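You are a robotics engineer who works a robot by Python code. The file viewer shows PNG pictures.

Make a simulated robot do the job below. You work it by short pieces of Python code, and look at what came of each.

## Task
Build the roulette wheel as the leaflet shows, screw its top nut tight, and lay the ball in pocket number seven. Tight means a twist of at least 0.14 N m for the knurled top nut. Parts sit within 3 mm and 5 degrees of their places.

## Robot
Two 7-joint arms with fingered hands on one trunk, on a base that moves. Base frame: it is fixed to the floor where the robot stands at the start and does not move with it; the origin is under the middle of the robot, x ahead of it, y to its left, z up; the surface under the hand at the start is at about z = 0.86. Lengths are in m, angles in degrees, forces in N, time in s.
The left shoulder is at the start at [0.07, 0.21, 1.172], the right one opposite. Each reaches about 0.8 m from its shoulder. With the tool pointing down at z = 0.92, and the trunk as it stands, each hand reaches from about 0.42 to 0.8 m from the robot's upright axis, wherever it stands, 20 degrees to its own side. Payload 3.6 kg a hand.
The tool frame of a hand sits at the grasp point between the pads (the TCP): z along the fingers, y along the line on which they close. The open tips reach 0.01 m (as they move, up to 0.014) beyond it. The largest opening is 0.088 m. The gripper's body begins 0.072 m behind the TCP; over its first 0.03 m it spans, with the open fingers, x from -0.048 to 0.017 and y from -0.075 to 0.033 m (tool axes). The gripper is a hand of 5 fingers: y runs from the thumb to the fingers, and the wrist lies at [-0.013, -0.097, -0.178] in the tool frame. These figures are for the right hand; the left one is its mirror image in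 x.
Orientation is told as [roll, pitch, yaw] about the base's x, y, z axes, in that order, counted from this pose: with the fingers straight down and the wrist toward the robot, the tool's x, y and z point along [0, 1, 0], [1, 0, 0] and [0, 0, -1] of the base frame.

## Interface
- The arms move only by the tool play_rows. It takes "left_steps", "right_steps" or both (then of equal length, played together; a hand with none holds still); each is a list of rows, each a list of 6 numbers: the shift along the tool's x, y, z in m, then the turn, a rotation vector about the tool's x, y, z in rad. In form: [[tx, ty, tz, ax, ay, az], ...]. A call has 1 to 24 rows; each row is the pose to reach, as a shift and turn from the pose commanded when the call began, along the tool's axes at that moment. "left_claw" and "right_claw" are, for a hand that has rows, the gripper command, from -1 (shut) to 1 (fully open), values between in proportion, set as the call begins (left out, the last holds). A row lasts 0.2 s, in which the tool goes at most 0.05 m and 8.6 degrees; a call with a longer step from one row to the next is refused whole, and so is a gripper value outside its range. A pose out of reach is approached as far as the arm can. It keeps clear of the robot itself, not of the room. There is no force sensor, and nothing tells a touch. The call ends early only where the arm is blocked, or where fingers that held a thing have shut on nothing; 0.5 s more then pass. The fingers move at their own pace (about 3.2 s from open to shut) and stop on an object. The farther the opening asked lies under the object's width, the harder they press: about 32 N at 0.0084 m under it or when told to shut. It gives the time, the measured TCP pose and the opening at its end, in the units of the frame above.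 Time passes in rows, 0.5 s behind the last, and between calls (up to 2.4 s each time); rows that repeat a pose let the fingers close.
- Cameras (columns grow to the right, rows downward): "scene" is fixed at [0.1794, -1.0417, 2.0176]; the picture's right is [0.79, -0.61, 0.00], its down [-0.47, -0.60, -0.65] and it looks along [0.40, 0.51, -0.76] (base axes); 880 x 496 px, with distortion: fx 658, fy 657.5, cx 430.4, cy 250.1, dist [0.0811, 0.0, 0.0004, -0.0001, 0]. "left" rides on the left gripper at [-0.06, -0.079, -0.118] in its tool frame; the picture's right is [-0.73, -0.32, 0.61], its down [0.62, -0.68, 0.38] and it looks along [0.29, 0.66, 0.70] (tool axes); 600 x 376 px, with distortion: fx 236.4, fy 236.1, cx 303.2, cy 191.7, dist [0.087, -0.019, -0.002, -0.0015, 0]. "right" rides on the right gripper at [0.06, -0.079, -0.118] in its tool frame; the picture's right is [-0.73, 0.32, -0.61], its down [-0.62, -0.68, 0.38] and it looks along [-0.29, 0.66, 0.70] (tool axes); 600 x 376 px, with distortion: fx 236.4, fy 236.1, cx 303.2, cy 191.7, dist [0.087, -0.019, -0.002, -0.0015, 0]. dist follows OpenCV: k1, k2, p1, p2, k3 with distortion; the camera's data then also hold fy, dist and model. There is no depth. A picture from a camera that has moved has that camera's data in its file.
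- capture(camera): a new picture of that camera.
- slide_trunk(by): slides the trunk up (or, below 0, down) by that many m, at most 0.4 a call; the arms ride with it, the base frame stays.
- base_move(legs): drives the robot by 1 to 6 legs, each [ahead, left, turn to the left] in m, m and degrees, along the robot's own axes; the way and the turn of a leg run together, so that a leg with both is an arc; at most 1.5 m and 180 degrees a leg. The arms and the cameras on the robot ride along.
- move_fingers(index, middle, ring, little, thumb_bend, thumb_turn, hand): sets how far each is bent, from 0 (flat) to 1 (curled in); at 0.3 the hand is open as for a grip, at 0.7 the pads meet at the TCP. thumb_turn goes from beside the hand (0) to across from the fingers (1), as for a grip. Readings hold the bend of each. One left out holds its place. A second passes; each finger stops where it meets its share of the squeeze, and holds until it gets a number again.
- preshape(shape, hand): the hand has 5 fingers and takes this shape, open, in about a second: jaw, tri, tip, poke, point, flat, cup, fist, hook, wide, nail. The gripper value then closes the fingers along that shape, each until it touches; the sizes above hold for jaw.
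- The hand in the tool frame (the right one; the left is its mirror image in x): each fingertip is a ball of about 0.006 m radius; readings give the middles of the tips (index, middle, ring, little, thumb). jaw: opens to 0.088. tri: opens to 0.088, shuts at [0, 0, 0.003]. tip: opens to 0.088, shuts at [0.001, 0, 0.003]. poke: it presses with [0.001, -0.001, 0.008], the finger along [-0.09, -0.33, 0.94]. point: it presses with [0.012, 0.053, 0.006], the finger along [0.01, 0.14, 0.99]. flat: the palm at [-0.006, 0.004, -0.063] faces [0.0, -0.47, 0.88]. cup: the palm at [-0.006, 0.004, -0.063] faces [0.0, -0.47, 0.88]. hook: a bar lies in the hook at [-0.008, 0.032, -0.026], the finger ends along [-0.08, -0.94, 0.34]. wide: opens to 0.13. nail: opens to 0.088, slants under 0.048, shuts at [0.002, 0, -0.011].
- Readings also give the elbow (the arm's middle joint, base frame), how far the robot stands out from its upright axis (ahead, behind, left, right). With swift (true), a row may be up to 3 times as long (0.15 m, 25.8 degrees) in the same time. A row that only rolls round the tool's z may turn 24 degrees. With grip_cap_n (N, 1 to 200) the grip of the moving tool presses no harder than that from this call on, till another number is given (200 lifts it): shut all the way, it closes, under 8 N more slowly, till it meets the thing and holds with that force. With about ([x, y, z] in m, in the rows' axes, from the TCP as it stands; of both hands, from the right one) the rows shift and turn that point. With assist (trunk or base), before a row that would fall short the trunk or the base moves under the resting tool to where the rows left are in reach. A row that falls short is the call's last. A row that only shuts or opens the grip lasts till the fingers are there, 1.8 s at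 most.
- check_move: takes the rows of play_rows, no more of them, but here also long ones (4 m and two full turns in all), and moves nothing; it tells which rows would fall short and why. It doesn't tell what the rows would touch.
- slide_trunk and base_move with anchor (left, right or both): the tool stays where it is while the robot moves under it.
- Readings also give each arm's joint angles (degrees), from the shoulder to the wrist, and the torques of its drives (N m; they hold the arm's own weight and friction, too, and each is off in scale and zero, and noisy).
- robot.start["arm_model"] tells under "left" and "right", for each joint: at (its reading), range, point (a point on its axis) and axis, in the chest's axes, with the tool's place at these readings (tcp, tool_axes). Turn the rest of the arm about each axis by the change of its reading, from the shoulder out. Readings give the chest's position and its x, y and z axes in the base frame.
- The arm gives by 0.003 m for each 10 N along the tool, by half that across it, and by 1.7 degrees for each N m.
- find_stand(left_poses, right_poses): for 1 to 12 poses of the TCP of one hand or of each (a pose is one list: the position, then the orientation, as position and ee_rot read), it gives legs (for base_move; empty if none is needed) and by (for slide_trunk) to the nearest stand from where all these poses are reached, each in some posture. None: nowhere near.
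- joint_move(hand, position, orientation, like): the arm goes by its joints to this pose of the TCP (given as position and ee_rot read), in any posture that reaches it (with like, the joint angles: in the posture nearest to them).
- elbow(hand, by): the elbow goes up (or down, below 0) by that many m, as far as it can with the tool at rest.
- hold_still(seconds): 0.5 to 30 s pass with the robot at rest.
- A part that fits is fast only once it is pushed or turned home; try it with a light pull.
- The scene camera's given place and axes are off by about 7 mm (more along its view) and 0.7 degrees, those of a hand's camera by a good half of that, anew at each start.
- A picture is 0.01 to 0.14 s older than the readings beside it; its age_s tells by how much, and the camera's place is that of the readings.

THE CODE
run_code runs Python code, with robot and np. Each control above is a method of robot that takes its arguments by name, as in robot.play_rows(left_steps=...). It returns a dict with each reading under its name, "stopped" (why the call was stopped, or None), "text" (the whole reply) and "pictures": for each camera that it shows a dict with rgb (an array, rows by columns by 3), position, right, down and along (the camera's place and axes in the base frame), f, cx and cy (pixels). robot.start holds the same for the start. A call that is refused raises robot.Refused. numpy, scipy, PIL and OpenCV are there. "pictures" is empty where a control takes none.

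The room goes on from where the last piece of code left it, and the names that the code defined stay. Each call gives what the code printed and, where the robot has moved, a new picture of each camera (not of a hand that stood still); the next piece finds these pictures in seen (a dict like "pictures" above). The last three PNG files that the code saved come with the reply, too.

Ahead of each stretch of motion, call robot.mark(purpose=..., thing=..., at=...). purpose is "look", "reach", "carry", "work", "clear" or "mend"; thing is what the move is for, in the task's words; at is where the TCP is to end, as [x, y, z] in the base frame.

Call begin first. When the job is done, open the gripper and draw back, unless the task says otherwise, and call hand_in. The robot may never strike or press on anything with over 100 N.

Request:
begin()

```text
The code runs in /workdir/runs/start0.
clock: 0.0
left_position: [0.5679, 0.023, 1.1229]
left_ee_rot: [0.1, 0.1, 0.1]
left_finger_gap: 0.0877
left_shape: jaw
left_bend: [0.3, 0.3, 0.3, 0.3, 0.3, 0.97]
left_fingertips: [[-0.005, 0.0487, 0.002], [0.0089, 0.0505, 0.0028], [0.023, 0.0501, 0.0001], [0.0358, 0.0486, -0.0166], [0.0003, -0.0495, 0.0011]]
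left_joint angles: [111.2, 22.6, -94.0, 93.2, 74.7, -80.9, 72.3]
left_joint torques: [14.64, -0.27, 5.64, -1.21, -0.32, 0.26, 0.26]
left_elbow: [0.3433, 0.3027, 1.2772]
right_position: [0.4661, -0.3278, 1.2038]
right_ee_rot: [0.2, 0.2, 0.0]
right_finger_gap: 0.0878
right_shape: jaw
right_bend: [0.3, 0.3, 0.3, 0.3, 0.3, 0.97]
right_fingertips: [[0.0047, 0.0489, 0.0021], [-0.0081, 0.05, 0.0031], [-0.023, 0.0499, -0.0003], [-0.0357, 0.0479, -0.0165], [0.0005, -0.0495, 0.0008]]
right_joint angles: [-2.4, 122.4, 22.8, 111.3, 107.4, -62.6, 34.3]
right_joint torques: [8.19, 8.95, 4.39, -4.21, -0.11, 0.39, 0.02]
right_elbow: [0.1032, -0.4614, 1.3429]
trunk travel left (down, up): [-0.707, 0.233]
robot x, y, heading: [0.003, 0.0034, 0.3]
stands out: [0.632, 0.267, 0.362, 0.543]
chest position: [0.0027, -0.0013, 1.1718]
chest axes: [[1.0, 0.0, -0.0026], [0.0, 1.0, 0.001], [0.0026, -0.001, 1.0]]
at 0 s; pictures: scene, right, left
```

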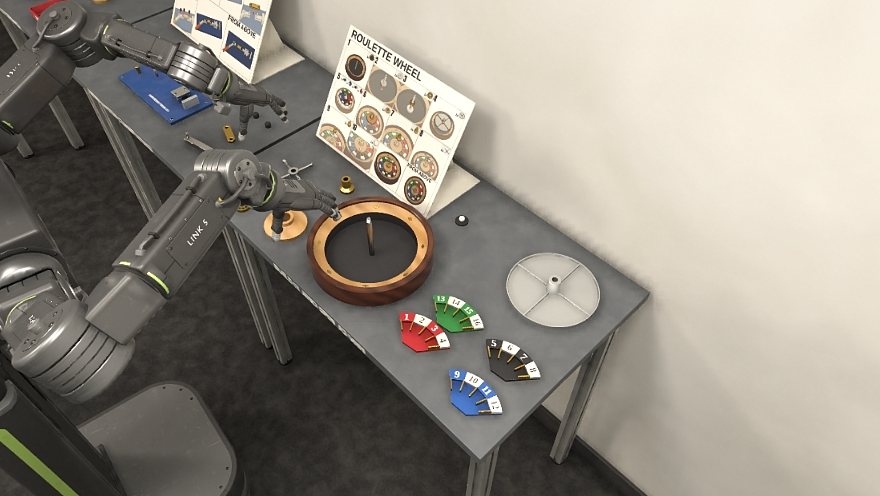

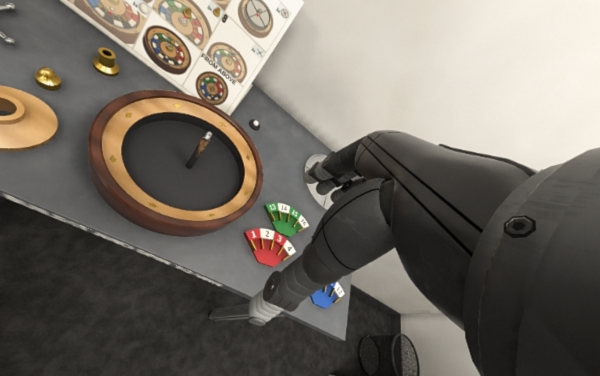

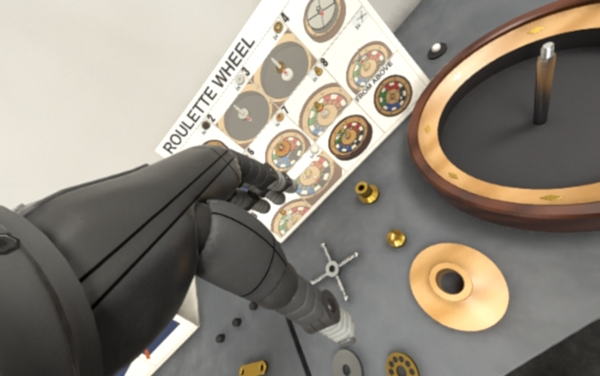

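```python
from PIL import Image
import cv2, json
print(robot.start.keys())
P=robot.start['pictures']
for k,v in P.items():
    print(k,{a:(b if a!='rgb' else b.shape) for a,b in v.items()})
def crop(pic,box,s,name):
    im=Image.fromarray(pic['rgb'] if isinstance(pic,dict) else pic).crop(box)
    im=im.resize((int(im.width*s),int(im.height*s)),Image.LANCZOS); im.save(name); return im
crop(P['scene'],(300,15,500,225),5,'a.png')
crop(P['left'],(150,0,440,250),4,'b.png')
crop(P['right'],(50,0,320,130),4,'c.png')
print(robot.start['arm_model'])
```

```text
dict_keys(['stopped', 'text', 'clock', 'left_position', 'left_ee_rot', 'left_finger_gap', 'left_shape', 'left_bend', 'left_fingertips', 'left_joint angles', 'left_joint torques', 'left_elbow', 'right_position', 'right_ee_rot', 'right_finger_gap', 'right_shape', 'right_bend', 'right_fingertips', 'right_joint angles', 'right_joint torques', 'right_elbow', 'trunk travel left (down, up)', 'robot x, y, heading', 'stands out', 'chest position', 'chest axes', 'pictures', 'arm_model'])
scene {'position': array([ 0.1794, -1.0417,  2.0176]), 'right': array([ 0.7915, -0.6112,  0.    ]), 'down': array([-0.4663, -0.6038, -0.6465]), 'along': array([ 0.3951,  0.5116, -0.763 ]), 'f': 658.0, 'cx': 430.4, 'cy': 250.1, 'fy': 657.5, 'dist': array([ 0.0811,  0.    ,  0.0004, -0.0001,  0.    ]), 'model': 'radial', 'age_s': 0.05, 'rgb': (496, 880, 3)}
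right {'position': array([ 0.3866, -0.2662,  1.324 ]), 'right': array([ 0.3252, -0.7274,  0.6042]), 'down': array([-0.6817, -0.6232, -0.3832]), 'along': array([ 0.6553, -0.2874, -0.6986]), 'f': 236.4, 'cx': 303.2, 'cy': 191.7, 'fy': 236.1, 'dist': array([ 0.087 , -0.019 , -0.002 , -0.0015,  0.    ]), 'model': 'radial', 'age_s': 0.046, 'rgb': (376, 600, 3)}
left {'position': array([ 0.489 , -0.0344,  1.2409]), 'right': array([-0.3251, -0.7239, -0.6085]), 'down': array([-0.6811,  0.6256, -0.3804]), 'along': array([ 0.6561,  0.2908, -0.6964]), 'f': 236.4, 'cx': 303.2, 'cy': 191.7, 'fy': 236.1, 'dist': array([ 0.087 , -0.019 , -0.002 , -0.0015,  0.    ]), 'model': 'radial', 'age_s': 0.048, 'rgb': (376, 600, 3)}
{'left': {'at': [111.24, 22.63, -93.99, 93.21, 74.66, -80.94, 72.31], 'range': [[-66.0, 170.0], [-23.0, 147.0], [-147.0, 147.0], [2.0, 144.0], [-164.0, 164.0], [-81.0, 81.0], [-172.0, 172.0]], 'point': [[0.067, 0.1436, 0.0002], [0.067, 0.2115, 0.0001], [0.1461, 0.247, 0.031], [0.3418, 0.3029, 0.1054], [0.3985, 0.2249, 0.1207], [0.4647, 0.0386, 0.132], [0.498, 0.0386, 0.0882]], 'axis': [[0.0, -1.0, 0.001], [-0.3647, 0.001, 0.9311], [-0.8594, -0.3852, -0.3362], [0.3388, 0.0633, -0.9387], [-0.3342, 0.9408, -0.0572], [-0.7585, -0.3045, -0.5761], [-0.6051, 0.0009, 0.7962]], 'slides': [False, False, False, False, False, False, False], 'tcp': [0.5623, 0.0258, -0.0454], 'tool_axes': [[0.0, 1.0, -0.0011], [1.0, 0.0, 0.0041], [0.0041, -0.0011, -1.0]]}, 'right': {'at': [-2.38, 122.44, 22.83, 111.29, 107.44, -62.58, 34.26], 'range': [[-66.0, 170.0], [-23.0, 147.0], [-147.0, 147.0], [2.0, 144.0], [-164.0, 164.0], [-81.0, 81.0], [-172.0, 172.0]], 'point': [[0.067, -0.1411, 0.0005], [0.067, -0.2091, 0.0005], [0.0689, -0.2867, 0.05], [0.1006, -0.4617, 0.1737], [0.1914, -0.4358, 0.1985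], [0.3622, -0.3367, 0.2136], [0.3954, -0.3367, 0.1698]], 'axis': [[0.0, -1.0, 0.001], [-0.9992, 0.0, 0.0389], [0.0209, -0.8434, 0.537], [-0.3575, 0.4953, 0.7918], [0.8624, 0.5004, 0.0763], [0.4491, -0.8259, 0.3408], [0.6045, 0.0, -0.7966]], 'slides': [False, False, False, False, False, False, False], 'tcp': [0.4596, -0.3241, 0.0361], 'tool_axes': [[-0.0008, 1.0, -0.0006], [1.0, 0.0008, 0.0034], [0.0034, -0.0006, -1.0]]}}
at 0 s; pictures: a.png, b.png, c.png
```

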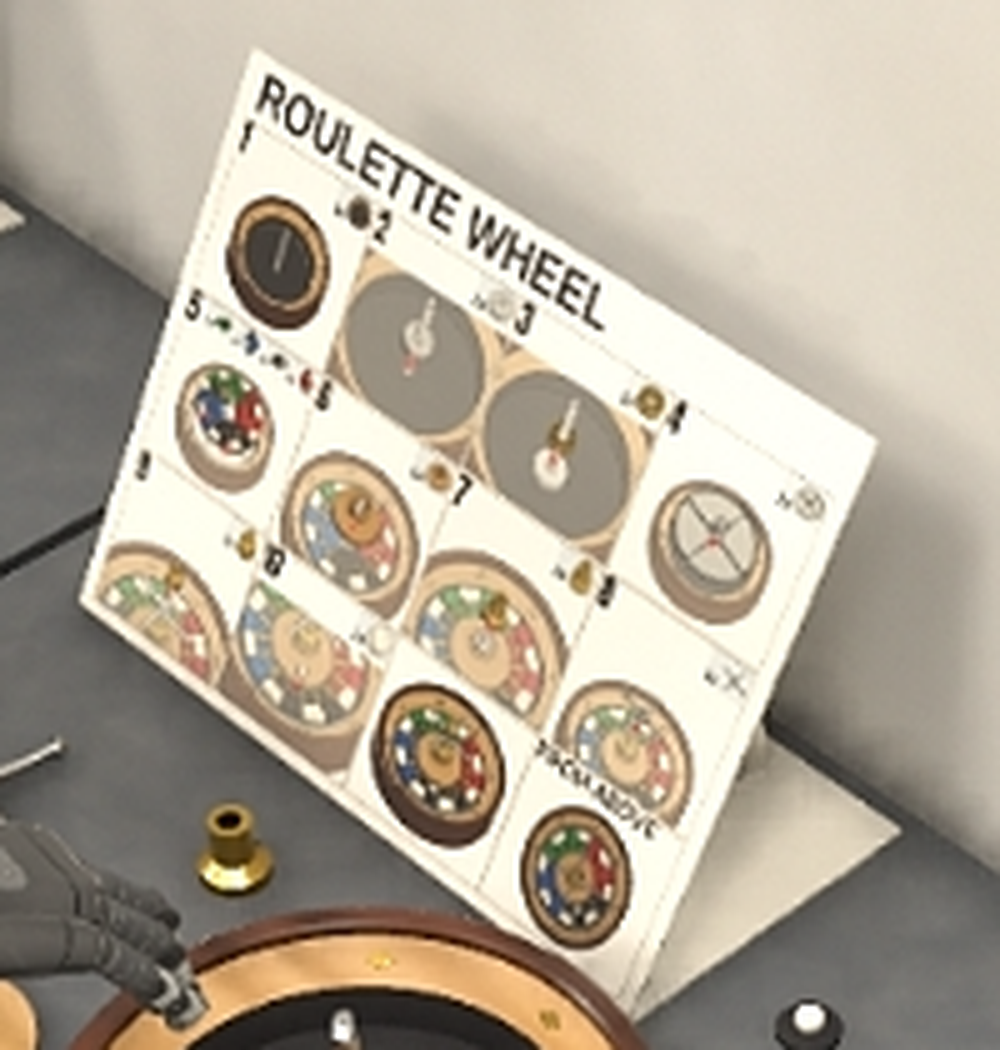

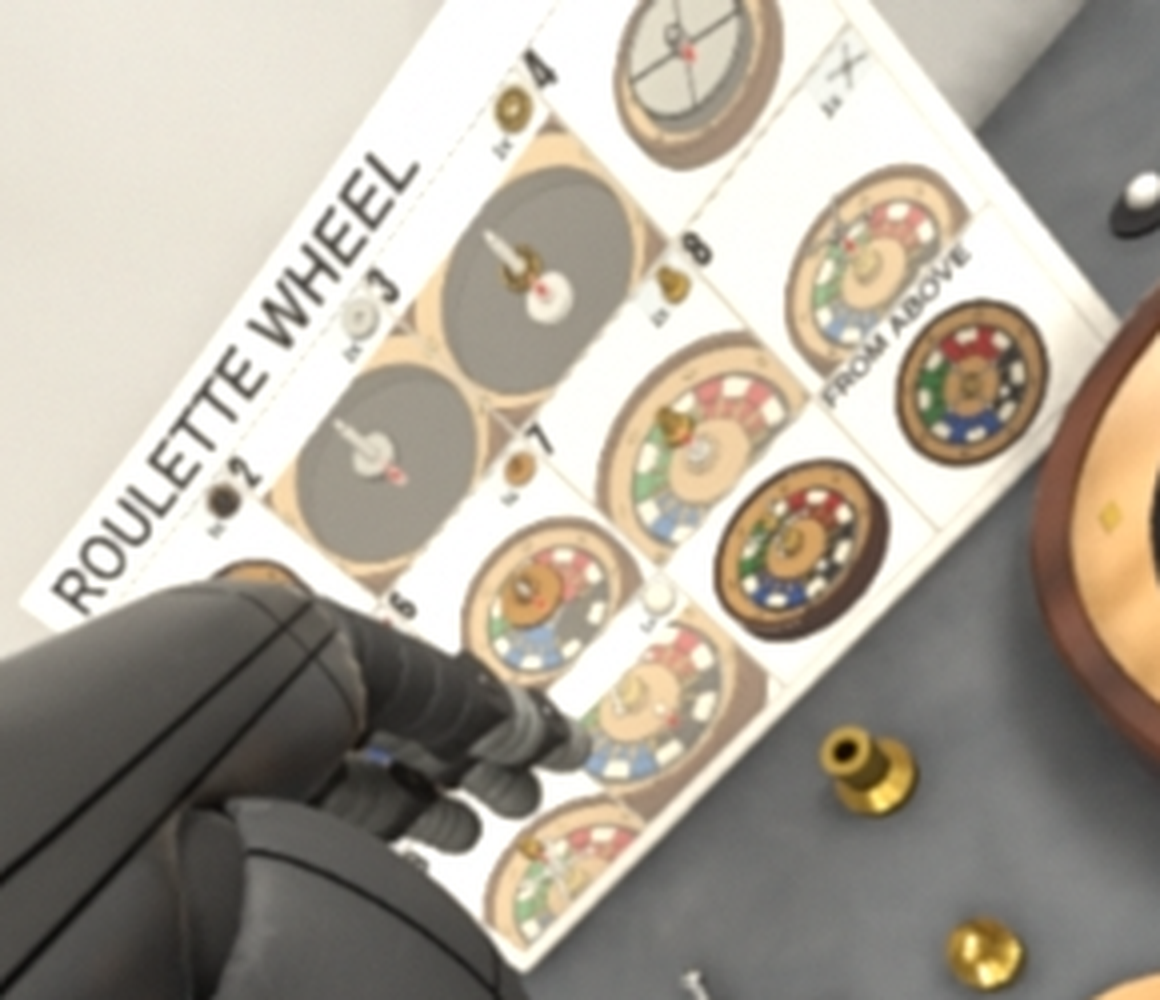

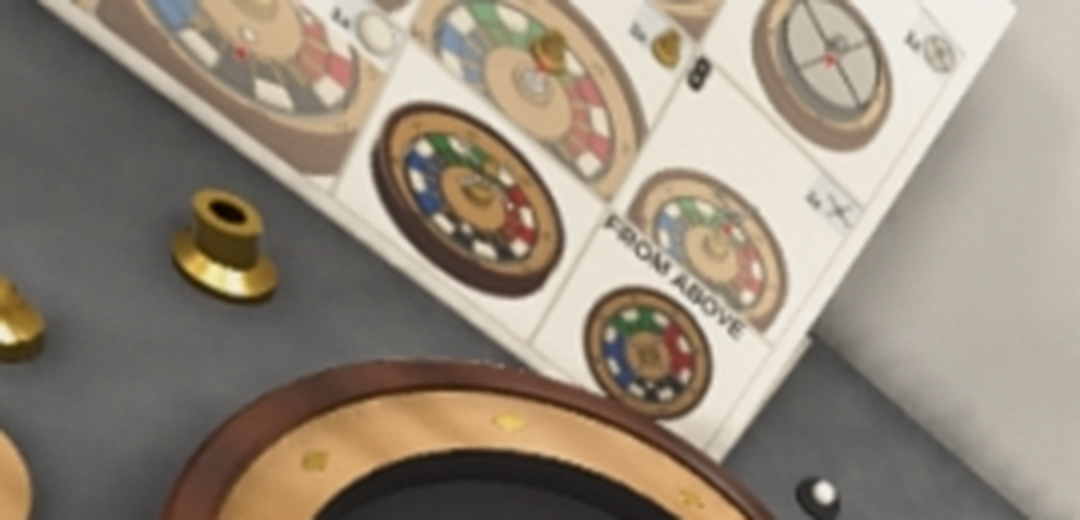

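```python
from scipy.spatial.transform import Rotation as Rot
from scipy.optimize import least_squares
np.set_printoptions(precision=4,suppress=True,linewidth=160)
def camR(p):
    M=np.array([p['right'],p['down'],p['along']],float)
    u,s,vt=np.linalg.svd(M); return u@vt
def camK(p): return np.array([[p['f'],0,p['cx']],[0,p.get('fy',p['f']),p['cy']],[0,0,1.]])
def proj(p,X):
    X=np.atleast_2d(np.array(X,float))
    Xc=(X-np.array(p['position']))@camR(p).T
    x=Xc[:,0]/Xc[:,2];y=Xc[:,1]/Xc[:,2]
    k1,k2,p1,p2,k3=p['dist']; r2=x*x+y*y
    d=1+k1*r2+k2*r2**2+k3*r2**3
    xd=x*d+2*p1*x*y+p2*(r2+2*x*x); yd=y*d+p1*(r2+2*y*y)+2*p2*x*y
    return np.stack([p['f']*xd+p['cx'],p['fy']*yd+p['cy']],1)
def ray(p,uv):
    uv=np.atleast_2d(np.array(uv,float))
    n=cv2.undistortPointsIter(uv.reshape(-1,1,2),camK(p),np.array(p['dist'],float),None,None,(3,100,1e-9)).reshape(-1,2)
    d=np.c_[n,np.ones(len(n))]@camR(p)
    return d/np.linalg.norm(d,axis=1,keepdims=True)
def onz(p,uv,z):
    d=ray(p,uv); o=np.array(p['position'])
    return o+d*((z-o[2])/d[:,2])[:,None]
def tri(obs):
    A=np.zeros((3,3));b=np.zeros(3)
    for p,uv in obs:
        d=ray(p,uv)[0];M=np.eye(3)-np.outer(d,d);A+=M;b+=M@np.array(p['position'])
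    X=np.linalg.solve(A,b)
    return X,[ (proj(p,X)[0]-uv).round(1) for p,uv in obs]
def ortho(p,z,xr,yr,res=0.0005):
    xs=np.arange(xr[1],xr[0],-res); ys=np.arange(yr[1],yr[0],-res)
    XX,YY=np.meshgrid(xs,ys,indexing='ij')
    uv=proj(p,np.c_[XX.ravel(),YY.ravel(),np.full(XX.size,z)]).astype(np.float32)
    return cv2.remap(p['rgb'],uv[:,0].reshape(XX.shape),uv[:,1].reshape(XX.shape),cv2.INTER_CUBIC)
def gcrop(pic,box,s,name,step=10,pts=None,curves=None):
    rgb=pic['rgb'] if isinstance(pic,dict) else pic
    x0,y0,x1,y1=box
    im=np.array(Image.fromarray(rgb).crop(box).resize((int((x1-x0)*s),int((y1-y0)*s)),Image.BICUBIC))
    f=lambda u,v:(int(round((u-x0+0.5)*s)),int(round((v-y0+0.5)*s)))
    if step:
        for u in range((x0//step+1)*step,x1,step):
            a=f(u,y0)[0]; cv2.line(im,(a,0),(a,8),(255,255,0),1); cv2.putText(im,str(u),(a-12,20),0,0.38,(255,255,0),1)
        for v in range((y0//step+1)*step,y1,step):
            a=f(x0,v)[1]; cv2.line(im,(0,a),(8,a),(255,255,0),1); cv2.putText(im,str(v),(10,a+4),0,0.38,(255,255,0),1)
        for u in range((x0//step+1)*step,x1,step):
            for v in range((y0//step+1)*step,y1,step):
                cv2.circle(im,f(u,v),1,(0,255,255),-1)
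    if pts is not None:
        for u,v in pts: cv2.drawMarker(im,f(u,v),(255,0,255),0,9,1)
    if curves is not None:
        for c in curves:
            for u,v in c: cv2.circle(im,f(u,v),1,(0,255,0),-1)
    if name: Image.fromarray(im).save(name)
    return im
P0=P
gcrop(P['left'],(290,160,530,376),5,'a.png')
gcrop(P['scene'],(380,240,620,430),5,'b.png')
gcrop(P['scene'],(220,140,480,320),5,'c.png')
```

```text
at 0 s; pictures: a.png, b.png, c.png
```

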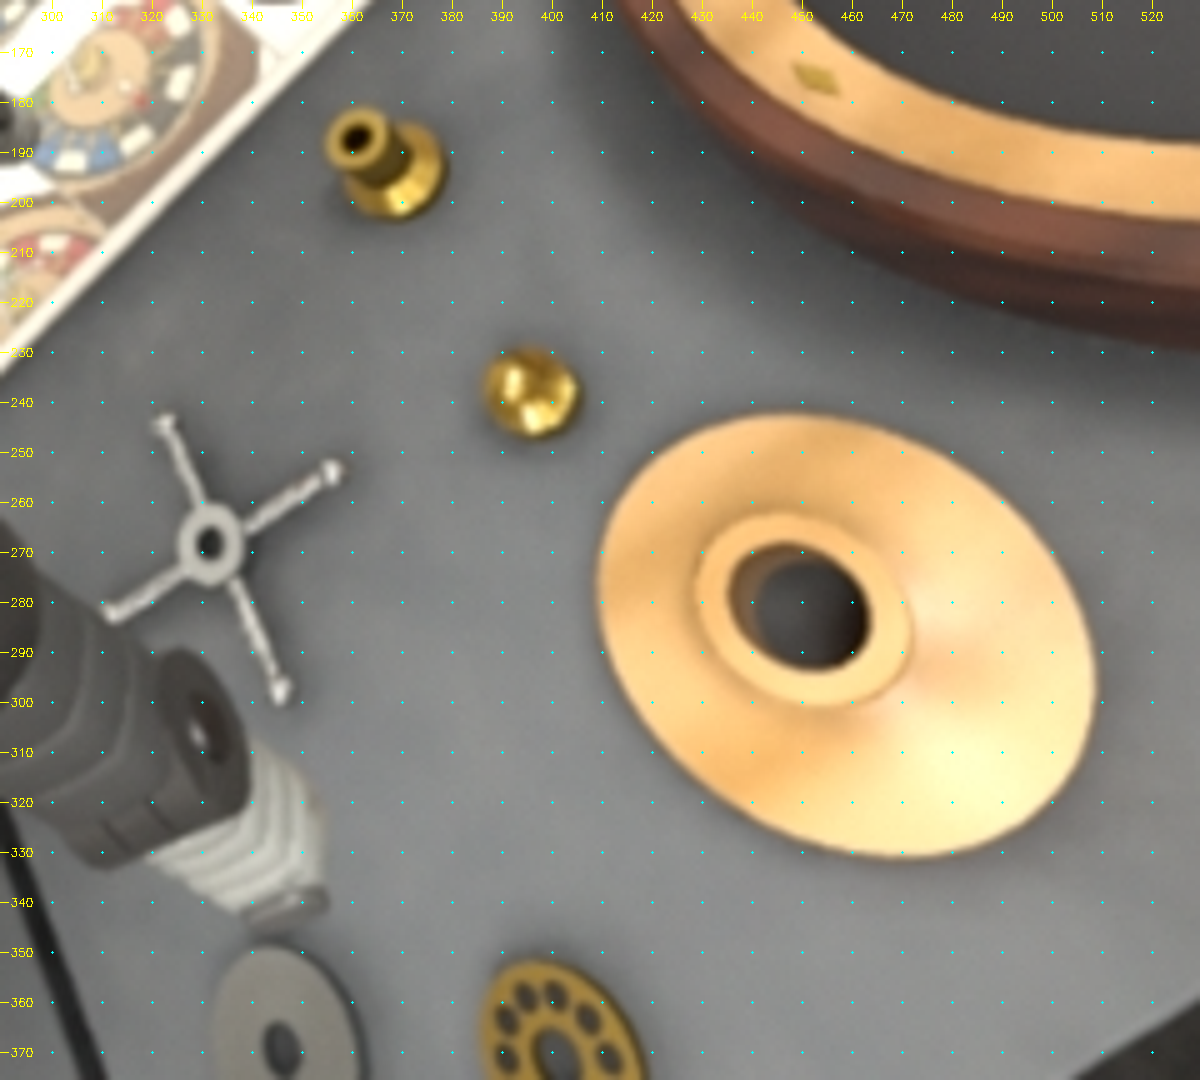

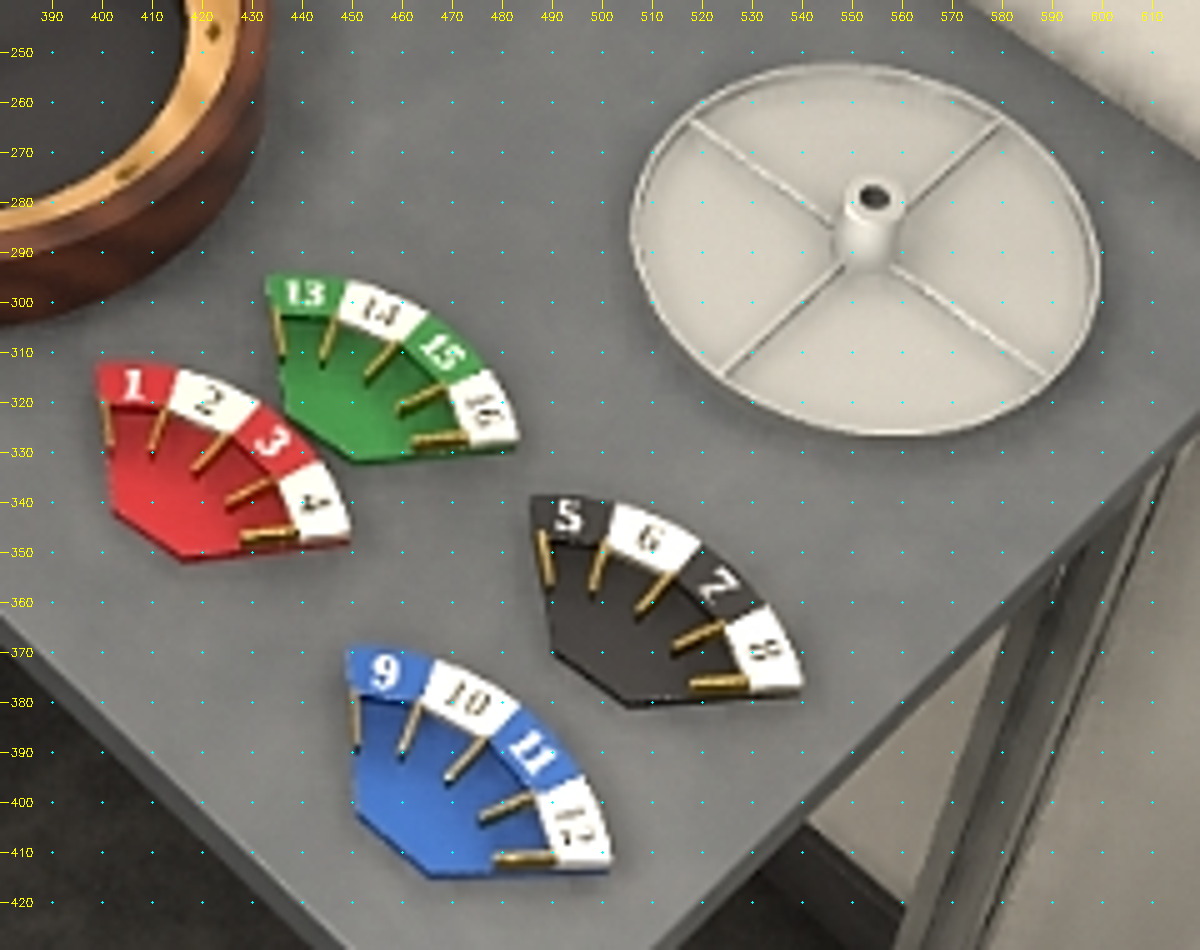

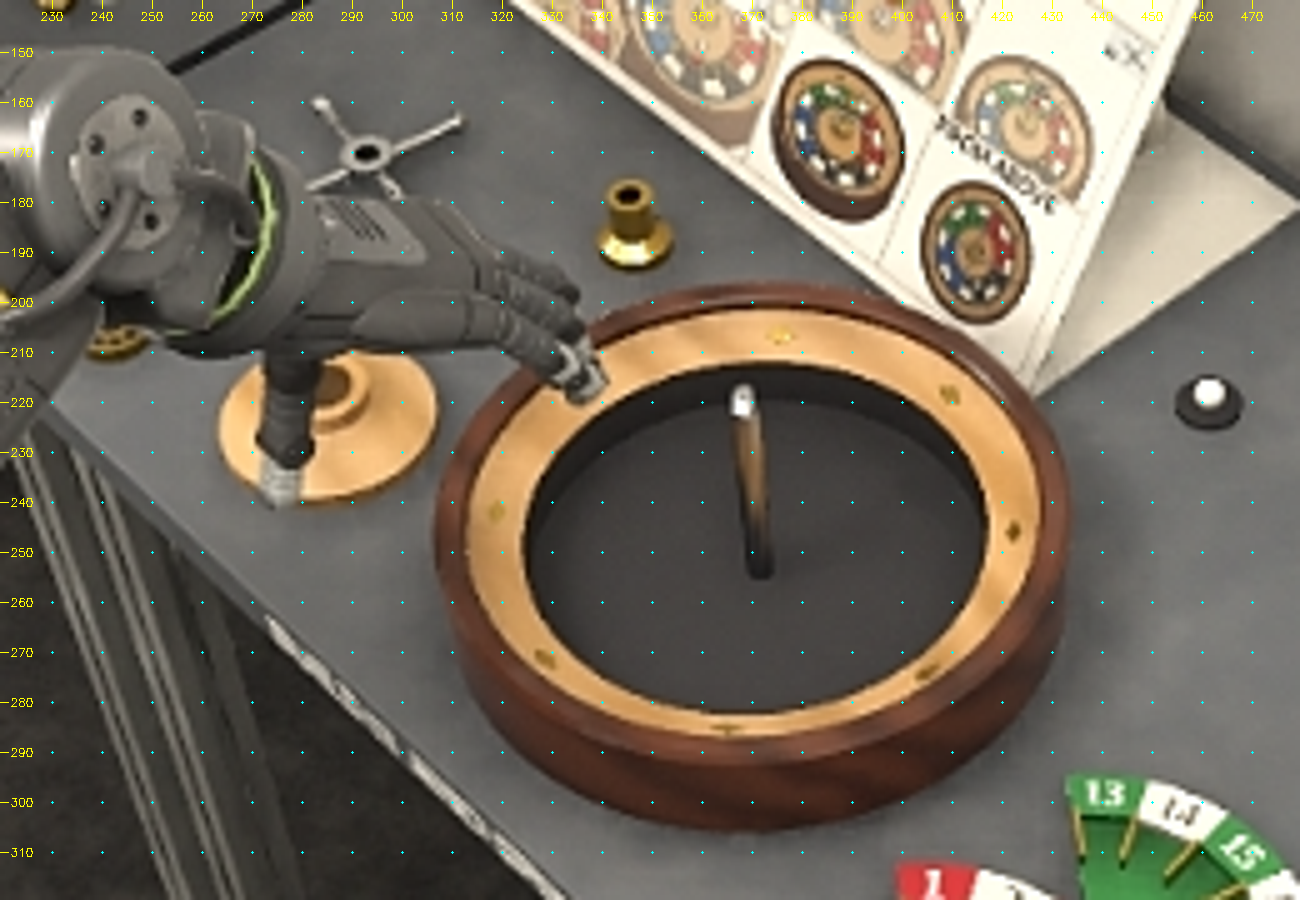

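```python
def orthog(p,z,xr,yr,res,name,step=0.05):
    im=ortho(p,z,xr,yr,res).copy()
    for x in np.arange(np.ceil(xr[0]/step)*step,xr[1],step):
        r=int(round((xr[1]-x)/res)); cv2.putText(im,'%.3f'%x,(2,r+4),0,0.38,(255,255,0),1)
        for y in np.arange(np.ceil(yr[0]/step)*step,yr[1],step):
            c=int(round((yr[1]-y)/res)); cv2.circle(im,(c,r),1,(0,255,255),-1)
    for y in np.arange(np.ceil(yr[0]/step)*step,yr[1],step):
        c=int(round((yr[1]-y)/res)); cv2.putText(im,'%.3f'%y,(c-20,12),0,0.38,(255,255,0),1)
    if name: Image.fromarray(im).save(name)
    return im
orthog(P['scene'],0.86,(0.4,1.05),(-0.85,0.35),0.001,'a.png')
gcrop(P['left'],(400,0,600,240),5,'b.png')
gcrop(P['right'],(0,30,360,320),3.5,'c.png')
```

```text
at 0 s; pictures: a.png, b.png, c.png
```

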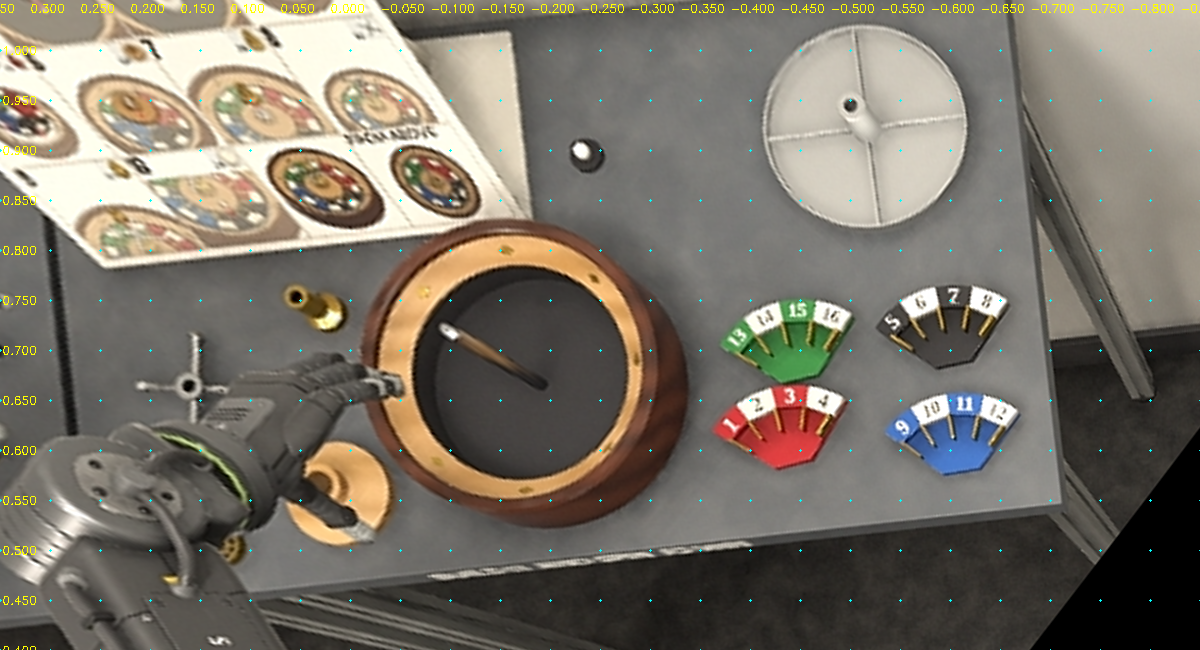

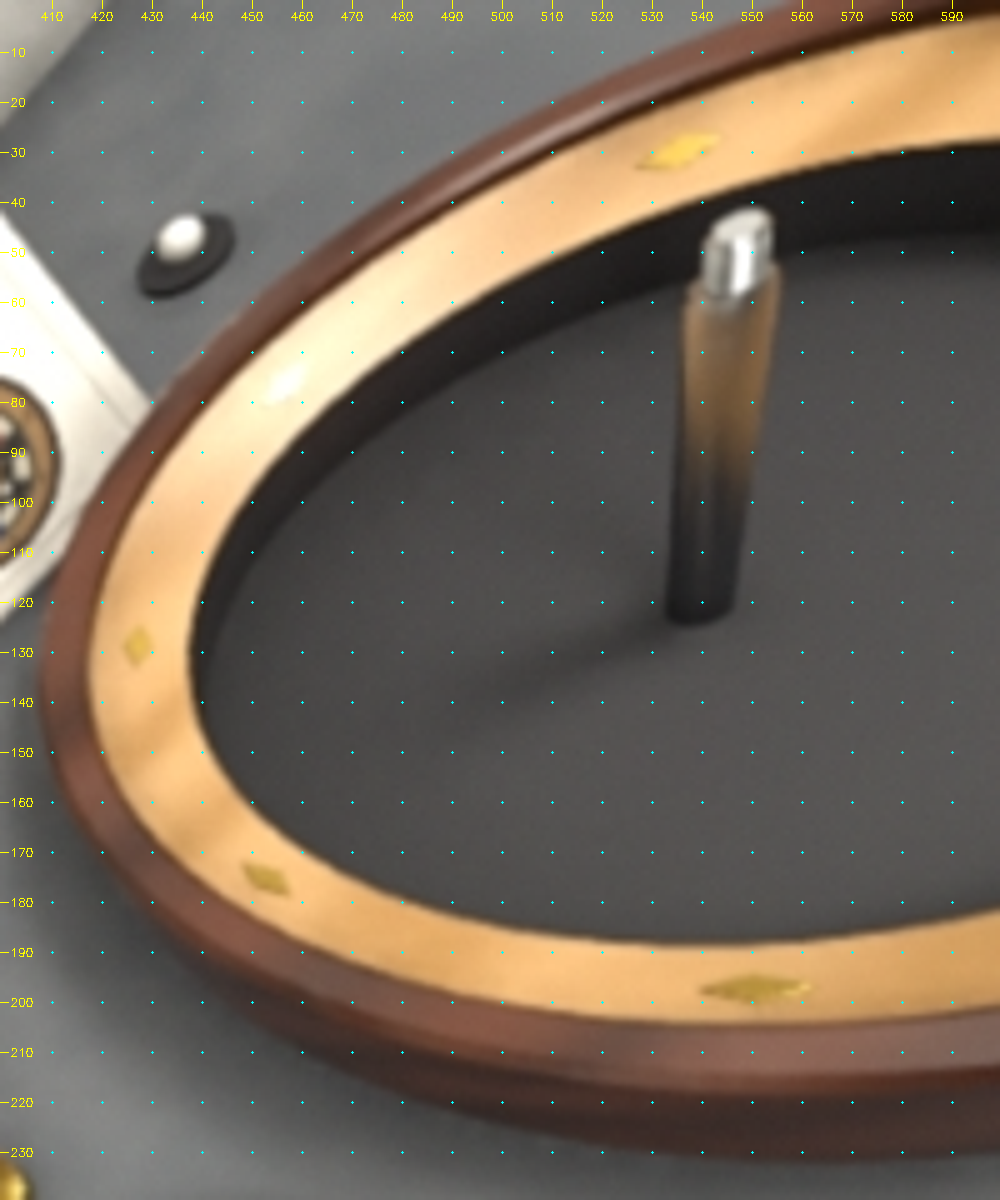

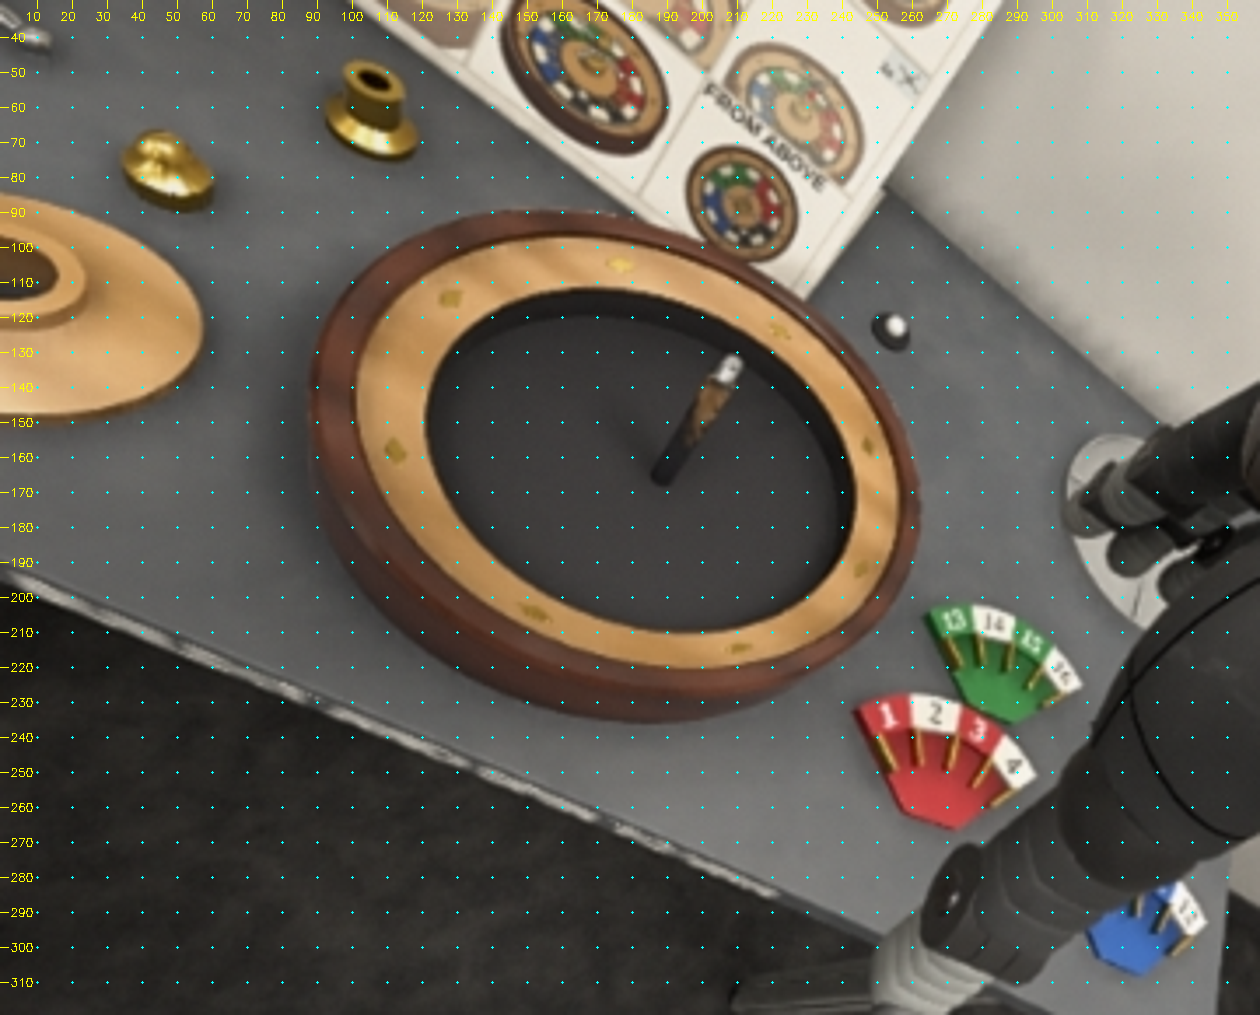

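```python
S,L,R_=P['scene'],P['left'],P['right']
F={'sp_top':[(S,(368.2,218)),(L,(548,44)),(R_,(208.7,132.5))],
'sp_base':[(S,(371.6,253.5)),(L,(539.5,121)),(R_,(188.3,165.5))],
'ball':[(S,(461.4,218)),(L,(435.7,47.2)),(R_,(255.4,122.6))],
'tur_top':[(S,(345.5,178.4)),(L,(361,187.2)),(R_,(106.3,52.2))],
'cross':[(S,(293,170)),(L,(331.6,268))],
'd0':[(S,(375.8,206.8)),(L,(456.6,76)),(R_,(176.6,105))],
'd1':[(L,(427,128.8)),(R_,(128,114.6))],
'd2':[(S,(319,242)),(L,(452.7,175.3)),(R_,(112.5,158.2))],
'd3':[(S,(328.6,271.4)),(L,(550.6,197.2)),(R_,(152,204.6))],
'd4':[(S,(365,285.2)),(R_,(210.6,214.5))],
'd5':[(S,(404.8,274.2)),(R_,(245.6,192))],
'd6':[(S,(422.2,245.8)),(R_,(247.4,156.6))],
'd7':[(S,(409.5,218.6)),(L,(535.4,30)),(R_,(222,124))],
'nut':[(L,(395,238)),(R_,(46,76))],
}
for k,o in F.items(): print(k,*tri(o))
print(onz(L,[(345.8,369.5),(401,371),(449.5,281)],0.863))
```

```text
sp_top [ 0.6563 -0.2083  0.9993] [array([-0.3,  0.2]), array([-0.2,  0.6]), array([ 0.6, -0.4])]
sp_base [ 0.6555 -0.2079  0.883 ] [array([-0.3,  0.1]), array([-0.4,  0.2]), array([ 0.5, -0.1])]
ball [ 0.8876 -0.2431  0.8765] [array([-0.4,  0.5]), array([-0.3,  0.9]), array([ 0.9, -0.5])]
tur_top [0.7275 0.0072 0.9063] [array([-0.5,  1.5]), array([-1.1, -0.9]), array([-0.3, -1.1])]
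cross [0.6465 0.123  0.8963] [array([-0.9,  0.9]), array([-1.2, -1.6])]
d0 [ 0.6987 -0.156   0.9739] [array([-4.4, -3. ]), array([ 2.4, 15.2]), array([15.6,  0.7])]
d1 [ 0.6502 -0.106   0.9672] [array([22.8, 18.1]), array([ 12.8, -17.1])]
d2 [ 0.6065 -0.1082  0.8868] [array([ 9.8, -5.8]), array([38.3, 23.1]), array([  1.6, -16.4])]
d3 [ 0.5756 -0.1778  0.8384] [array([7.5, 3.2]), array([27.4, -2.3]), array([-15. , -11.9])]
d4 [ 0.5831 -0.2942  0.9141] [array([ 0., -0.]), array([-0. ,  0.1])]
d5 [ 0.667  -0.3207  0.9125] [array([-0. ,  0.1]), array([ 0. , -0.1])]
d6 [ 0.745  -0.2793  0.9115] [array([-0.1,  0.2]), array([ 0.1, -0.2])]
d7 [ 0.7204 -0.2302  0.9683] [array([-10.3,   2.1]), array([-26. ,   4.6]), array([11.6,  8. ])]
nut [0.6307 0.0127 0.8876] [array([-0.3, -0.7]), array([-0.8,  0.2])]
[[ 0.5258  0.1824  0.863 ]
 [ 0.499   0.1084  0.863 ]
 [ 0.5557 -0.0071  0.863 ]]
at 0 s; pictures: none, as the robot has not moved
```

```python
F.update({'d0':[(S,(375.8,206.8)),(L,(427,128.8)),(R_,(176.6,105))],
'd1':[(L,(452.7,175.3)),(R_,(128,114.6))],
'd2':[(S,(319,242)),(L,(550.6,197.2)),(R_,(112.5,158.2))],
'd3':[(S,(328.6,271.4)),(R_,(152,204.6))],
'd6':[(S,(422.2,245.8)),(L,(535.4,30)),(R_,(247.4,156.6))],
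'd7':[(S,(409.5,218.6)),(L,(456.6,76)),(R_,(222,124))]})
for k,o in F.items():
    if k[0]=='d': print(k,*tri(o))
R0=np.array([[0,1,0],[1,0,0],[0,0,-1.]]).T
def Rm(rpy): return Rot.from_euler('xyz',rpy,degrees=True).as_matrix()@R0
def rpy_of(R): return Rot.from_matrix(R@R0.T).as_euler('xyz',degrees=True)
AM=robot.start['arm_model']
def fk(h,q,pts=False):
    m=AM[h]; R=np.eye(3); t=np.zeros(3); out=[]
    for i in range(7):
        a=np.array(m['axis'][i]);a/=np.linalg.norm(a); p=np.array(m['point'][i])
        out.append(R@p+t)
        Ri=Rot.from_rotvec(a*np.radians(q[i]-m['at'][i])).as_matrix()
        t=R@(p-Ri@p)+t; R=R@Ri
    r=(R@np.array(m['tcp'])+t, R@np.array(m['tool_axes']).T)
    return r+(np.array(out),) if pts else r
def ik(h,p,R,base=(0,0,0),cz=1.172,q0=None,marg=3):
    Rb=Rot.from_euler('z',base[2],degrees=True).as_matrix()
    pc=Rb.T@(np.array(p)-np.array([base[0],base[1],cz])); Rc=Rb.T@R
    rg=np.array(AM[h]['range']); lo=rg[:,0]+marg;hi=rg[:,1]-marg
    q0=np.clip(np.array(AM[h]['at'] if q0 is None else q0,float),lo+.1,hi-.1)
    def f(q):
        a,b=fk(h,q); return np.r_[(a-pc)*1000,np.degrees(Rot.from_matrix(b@Rc.T).as_rotvec())*3,(q-q0)*0.003]
    s=least_squares(f,q0,bounds=(lo,hi),max_nfev=60)
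    return s.x,np.linalg.norm(s.fun[:6])
print(onz(S,[(170,382),(243,470),(190,385)],0.25), onz(S,[(283,362),(558,462),(268,347)],0.0))
print(onz(S,[(480,458),(650,293),(230,220)],0.86))
for yaw in (0,-30,-45,-60,-90):
    print(yaw,[ (ik('left',p,Rm([0,0,yaw]))[1].round(1)) for p in ([0.526,0.182,0.87],[0.499,0.108,0.87],[0.656,-0.208,1.02],[0.656,-0.208,0.93])])
print(robot.find_stand(left_poses=[[0.526,0.182,0.87,0,0,-30],[0.656,-0.208,1.02,0,0,-50],[0.656,-0.208,0.93,0,0,-50]]))
print(robot.find_stand(right_poses=[[0.92,-0.52,0.89,0,0,-10],[0.656,-0.208,1.05,0,0,30],[0.656,-0.208,0.93,0,0,30]]))
```

```text
d0 [ 0.7292 -0.1208  0.9142] [array([-0.3,  0.7]), array([-0.4, -0.1]), array([ 0.3, -0.5])]
d1 [ 0.6455 -0.0956  0.915 ] [array([-0. , -0.1]), array([-0.1,  0. ])]
d2 [ 0.5683 -0.1357  0.9177] [array([0. , 0.2]), array([ 0.2, -0.3]), array([-0.4, -0.4])]
d3 [ 0.5418 -0.218   0.9169] [array([ 0.1, -0.1]), array([-0.1,  0.1])]
d4 [ 0.5831 -0.2942  0.9141] [array([ 0., -0.]), array([-0. ,  0.1])]
d5 [ 0.667  -0.3207  0.9125] [array([-0. ,  0.1]), array([ 0. , -0.1])]
d6 [ 0.7435 -0.2805  0.9143] [array([-0.3,  0. ]), array([-0.4,  1. ]), array([ 0.7, -0.1])]
d7 [ 0.7695 -0.198   0.9142] [array([-0.3,  0.4]), array([-0.1,  0.8]), array([ 0.8, -0.4])]
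[[ 0.1689  0.2098  0.25  ]
 [ 0.2149 -0.1646  0.25  ]
 [ 0.2104  0.1642  0.25  ]] [[ 0.5036  0.2203  0.    ]
 [ 1.0088 -0.6209  0.    ]
 [ 0.492   0.3067  0.    ]]
[[ 0.5488 -0.71    0.86  ]
 [ 1.081  -0.6526  0.86  ]
 [ 0.4589  0.1006  0.86  ]]
0 [np.float64(0.0), np.float64(0.0), np.float64(37.9), np.float64(40.5)]
-30 [np.float64(0.0), np.float64(0.0), np.float64(23.6), np.float64(26.4)]
-45 [np.float64(0.0), np.float64(0.0), np.float64(24.4), np.float64(27.3)]
-60 [np.float64(0.0), np.float64(0.0), np.float64(30.7), np.float64(33.7)]
-90 [np.float64(0.0), np.float64(0.0), np.float64(55.1), np.float64(58.1)]
{'stopped': None, 'text': 'legs: [[0.15, -0.075, 0.0]]\nby: 0.0', 'legs': [[0.15, -0.075, 0.0]], 'by': 0.0, 'pictures': {}}
{'stopped': None, 'text': 'legs: [[0.3, -0.225, 0.0]]\nby: 0.0', 'legs': [[0.3, -0.225, 0.0]], 'by': 0.0, 'pictures': {}}
at 0 s; pictures: scene
```

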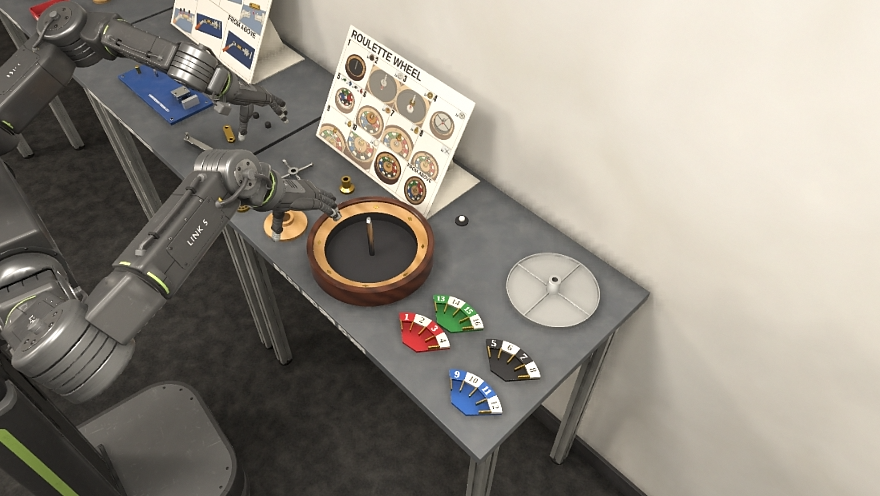

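```python
import time
def rodr(a,t):
    K=np.array([[0,-a[2],a[1]],[a[2],0,-a[0]],[-a[1],a[0],0]]); return np.eye(3)+np.sin(t)*K+(1-np.cos(t))*K@K
AMn={h:dict(at=np.array(AM[h]['at']),ax=np.array(AM[h]['axis'])/np.linalg.norm(AM[h]['axis'],axis=1,keepdims=True),pt=np.array(AM[h]['point']),tcp=np.array(AM[h]['tcp']),T=np.array(AM[h]['tool_axes']).T,rg=np.array(AM[h]['range'])) for h in AM}
def fkj(h,q):
    m=AMn[h];R=np.eye(3);t=np.zeros(3);Pp=np.zeros((7,3));A=np.zeros((7,3))
    dq=np.radians(np.array(q)-m['at'])
    for i in range(7):
        p=m['pt'][i];Pp[i]=R@p+t;A[i]=R@m['ax'][i]
        Ri=rodr(m['ax'][i],dq[i]); t=R@(p-Ri@p)+t;R=R@Ri
    x=R@m['tcp']+t
    return x,R@m['T'],np.r_[np.cross(A,x-Pp).T,A.T*0.2],Pp
def logR(R):
    c=np.clip((np.trace(R)-1)/2,-1,1);t=np.arccos(c);v=np.array([R[2,1]-R[1,2],R[0,2]-R[2,0],R[1,0]-R[0,1]])
    return v*0.5 if t<1e-6 else v*t/(2*max(np.sin(t),1e-6))
def ik(h,p,R,base=(0,0,0),cz=1.172,q0=None,marg=3,it=40):
    Rb=rodr([0,0,1],np.radians(base[2]))
    pc=Rb.T@(np.array(p)-np.array([base[0],base[1],cz])); Rc=Rb.T@R
    rg=AMn[h]['rg']; lo=rg[:,0]+marg;hi=rg[:,1]-marg
    q=np.clip(np.array(AMn[h]['at'] if q0 is None else q0,float),lo,hi)
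    for k in range(it):
        x,Rr,J,_=fkj(h,q); e=np.r_[pc-x,0.2*logR(Rc@Rr.T)]
        n=np.linalg.norm(e)
        if n<2e-4: break
        free=np.ones(7,bool)
        for _ in range(3):
            Jf=J*free; d=np.degrees(Jf.T@np.linalg.solve(Jf@Jf.T+(1e-4+0.02*n)*np.eye(6),e))
            bad=((q<=lo+1e-6)&(d<0))|((q>=hi-1e-6)&(d>0))
            if not bad.any(): break
            free&=~bad
        d*=min(1,25/max(abs(d).max(),1e-9)); q=np.clip(q+d,lo,hi)
    return q,n*1000
seeds={'right':[[-2.4,122.4,22.8,111.3,107.4,-62.6,34.3],[111,22.6,94,93,-75,-80,-72],[40,50,40,80,60,-40,0],[111,22.6,94,93,105,80,108],[60,60,60,60,-90,60,90]],
       'left':[[111.2,22.6,-94,93.2,74.7,-80.9,72.3],[-2.4,122.4,-22.8,111.3,-107.4,-62.6,-34.3],[40,50,-40,80,-60,-40,0],[40,50,-40,80,60,-40,0],[60,60,-60,60,-90,60,90]]}
def ikm(h,p,R,base,cz,marg=3):
    best=None
    for s in seeds[h]:
        q,e=ik(h,p,R,base,cz,s,marg)
        if e<0.5: return q,e
        if best is None or e<best[1]: best=(q,e)
    return best
def yawrange(h,p,base,cz,step=15):
    return [y for y in range(-180,180,step) if ikm(h,p,Rm([0,0,y]),base,cz)[1]<0.5]
t=time.time()
for base,cz in (((0.2,-0.2,0),1.172),((0.2,-0.2,0),1.30),((0.2,-0.2,0),1.39)):
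    print(base,cz)
    for h,n,p in (('left','washer',[0.526,0.182,0.87]),('left','sp',[0.656,-0.208,1.03]),('left','cone',[0.555,-0.007,0.88]),('right','sp',[0.656,-0.208,1.03]),('right','sp lo',[0.656,-0.208,0.91]),('right','rotor',[0.912,-0.525,0.89]),('right','red',[0.62,-0.44,0.87]),('right','ball',[0.888,-0.243,0.877])):
        print('  ',h,n,yawrange(h,p,base,cz))
print(time.time()-t)
```

```text
(0.2, -0.2, 0) 1.172
   left washer [-180, -165, -150, -135, -120, -105, -90, -75, -60, -45, -30, -15, 0, 15, 75, 90, 105, 120, 135, 150, 165]
   left sp [-150, -135, -120, -105, -90, -75, -60, -45, -30, -15, 0, 15, 30, 45, 60, 75]
   left cone [-180, -165, -150, -135, -120, -105, -90, -75, -60, -45, 120, 135, 150, 165]
   right sp [-45, -30, -15, 0, 15, 30, 45, 60, 75, 90, 105, 120, 135, 150]
   right sp lo [0, 15, 30, 45, 60, 75, 90, 105, 120, 135, 150]
   right rotor [-60, -45, -30, -15, 0, 15]
   right red [-30, -15, 0, 15, 30, 45, 60, 75, 90, 105, 120, 135]
   right ball [-45, -30, -15, 0, 15, 30, 45, 60]
(0.2, -0.2, 0) 1.3
   left washer [-180, -165, -150, -135, -120, -105, -90, -75, -60, -45, -30, -15, 0, 15, 30, 45, 60, 75, 120, 135, 150, 165]
   left sp [-165, -150, -135, -120, -105, -90, -75, -60, -45, -30, -15, 0, 15, 30, 45, 60, 75]
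   left cone [-180, -165, -150, -135, -120, -105, -90, -75, -60, -45, -30, -15, 0, 15, 30, 45, 120, 135, 150, 165]
   right sp [0, 15, 30, 45, 60, 75, 90, 105, 120, 135, 150]
   right sp lo [-15, 0, 15, 30, 45, 60, 75, 90, 105, 120, 135, 150]
   right rotor []
   right red [-60, -45, -30, -15, 0, 15, 30, 45, 60, 75, 90, 105, 120, 135, 150, 165]
   right ball [0, 15]
(0.2, -0.2, 0) 1.39
   left washer [-180, -165, -150, -135, -120, -105, -90, -75, -60, -45, -30, -15, 0, 15, 30, 45, 60, 75, 90, 105, 120, 135, 150, 165]
   left sp [-165, -150, -135, -120, -105, -90, -75, -60, -45, -30, -15, 0, 15, 30, 45, 60, 75]
   left cone [-180, -165, -150, -135, -120, -105, -90, -75, -60, -45, -30, -15, 0, 15, 30, 45, 60, 75, 120, 135, 150, 165]
   right sp [30, 45, 60, 75, 90, 105, 120, 135, 150]
   right sp lo [-30, -15, 0, 15, 30, 45, 60, 75, 90, 105, 120, 135, 150]
   right rotor []
   right red [-180, -165, -75, -60, -45, -30, -15, 0, 15, 30, 45, 60, 75, 90, 105, 120, 135, 150, 165]
   right ball []
11.79086422920227
at 0 s; pictures: none, as the robot has not moved
```

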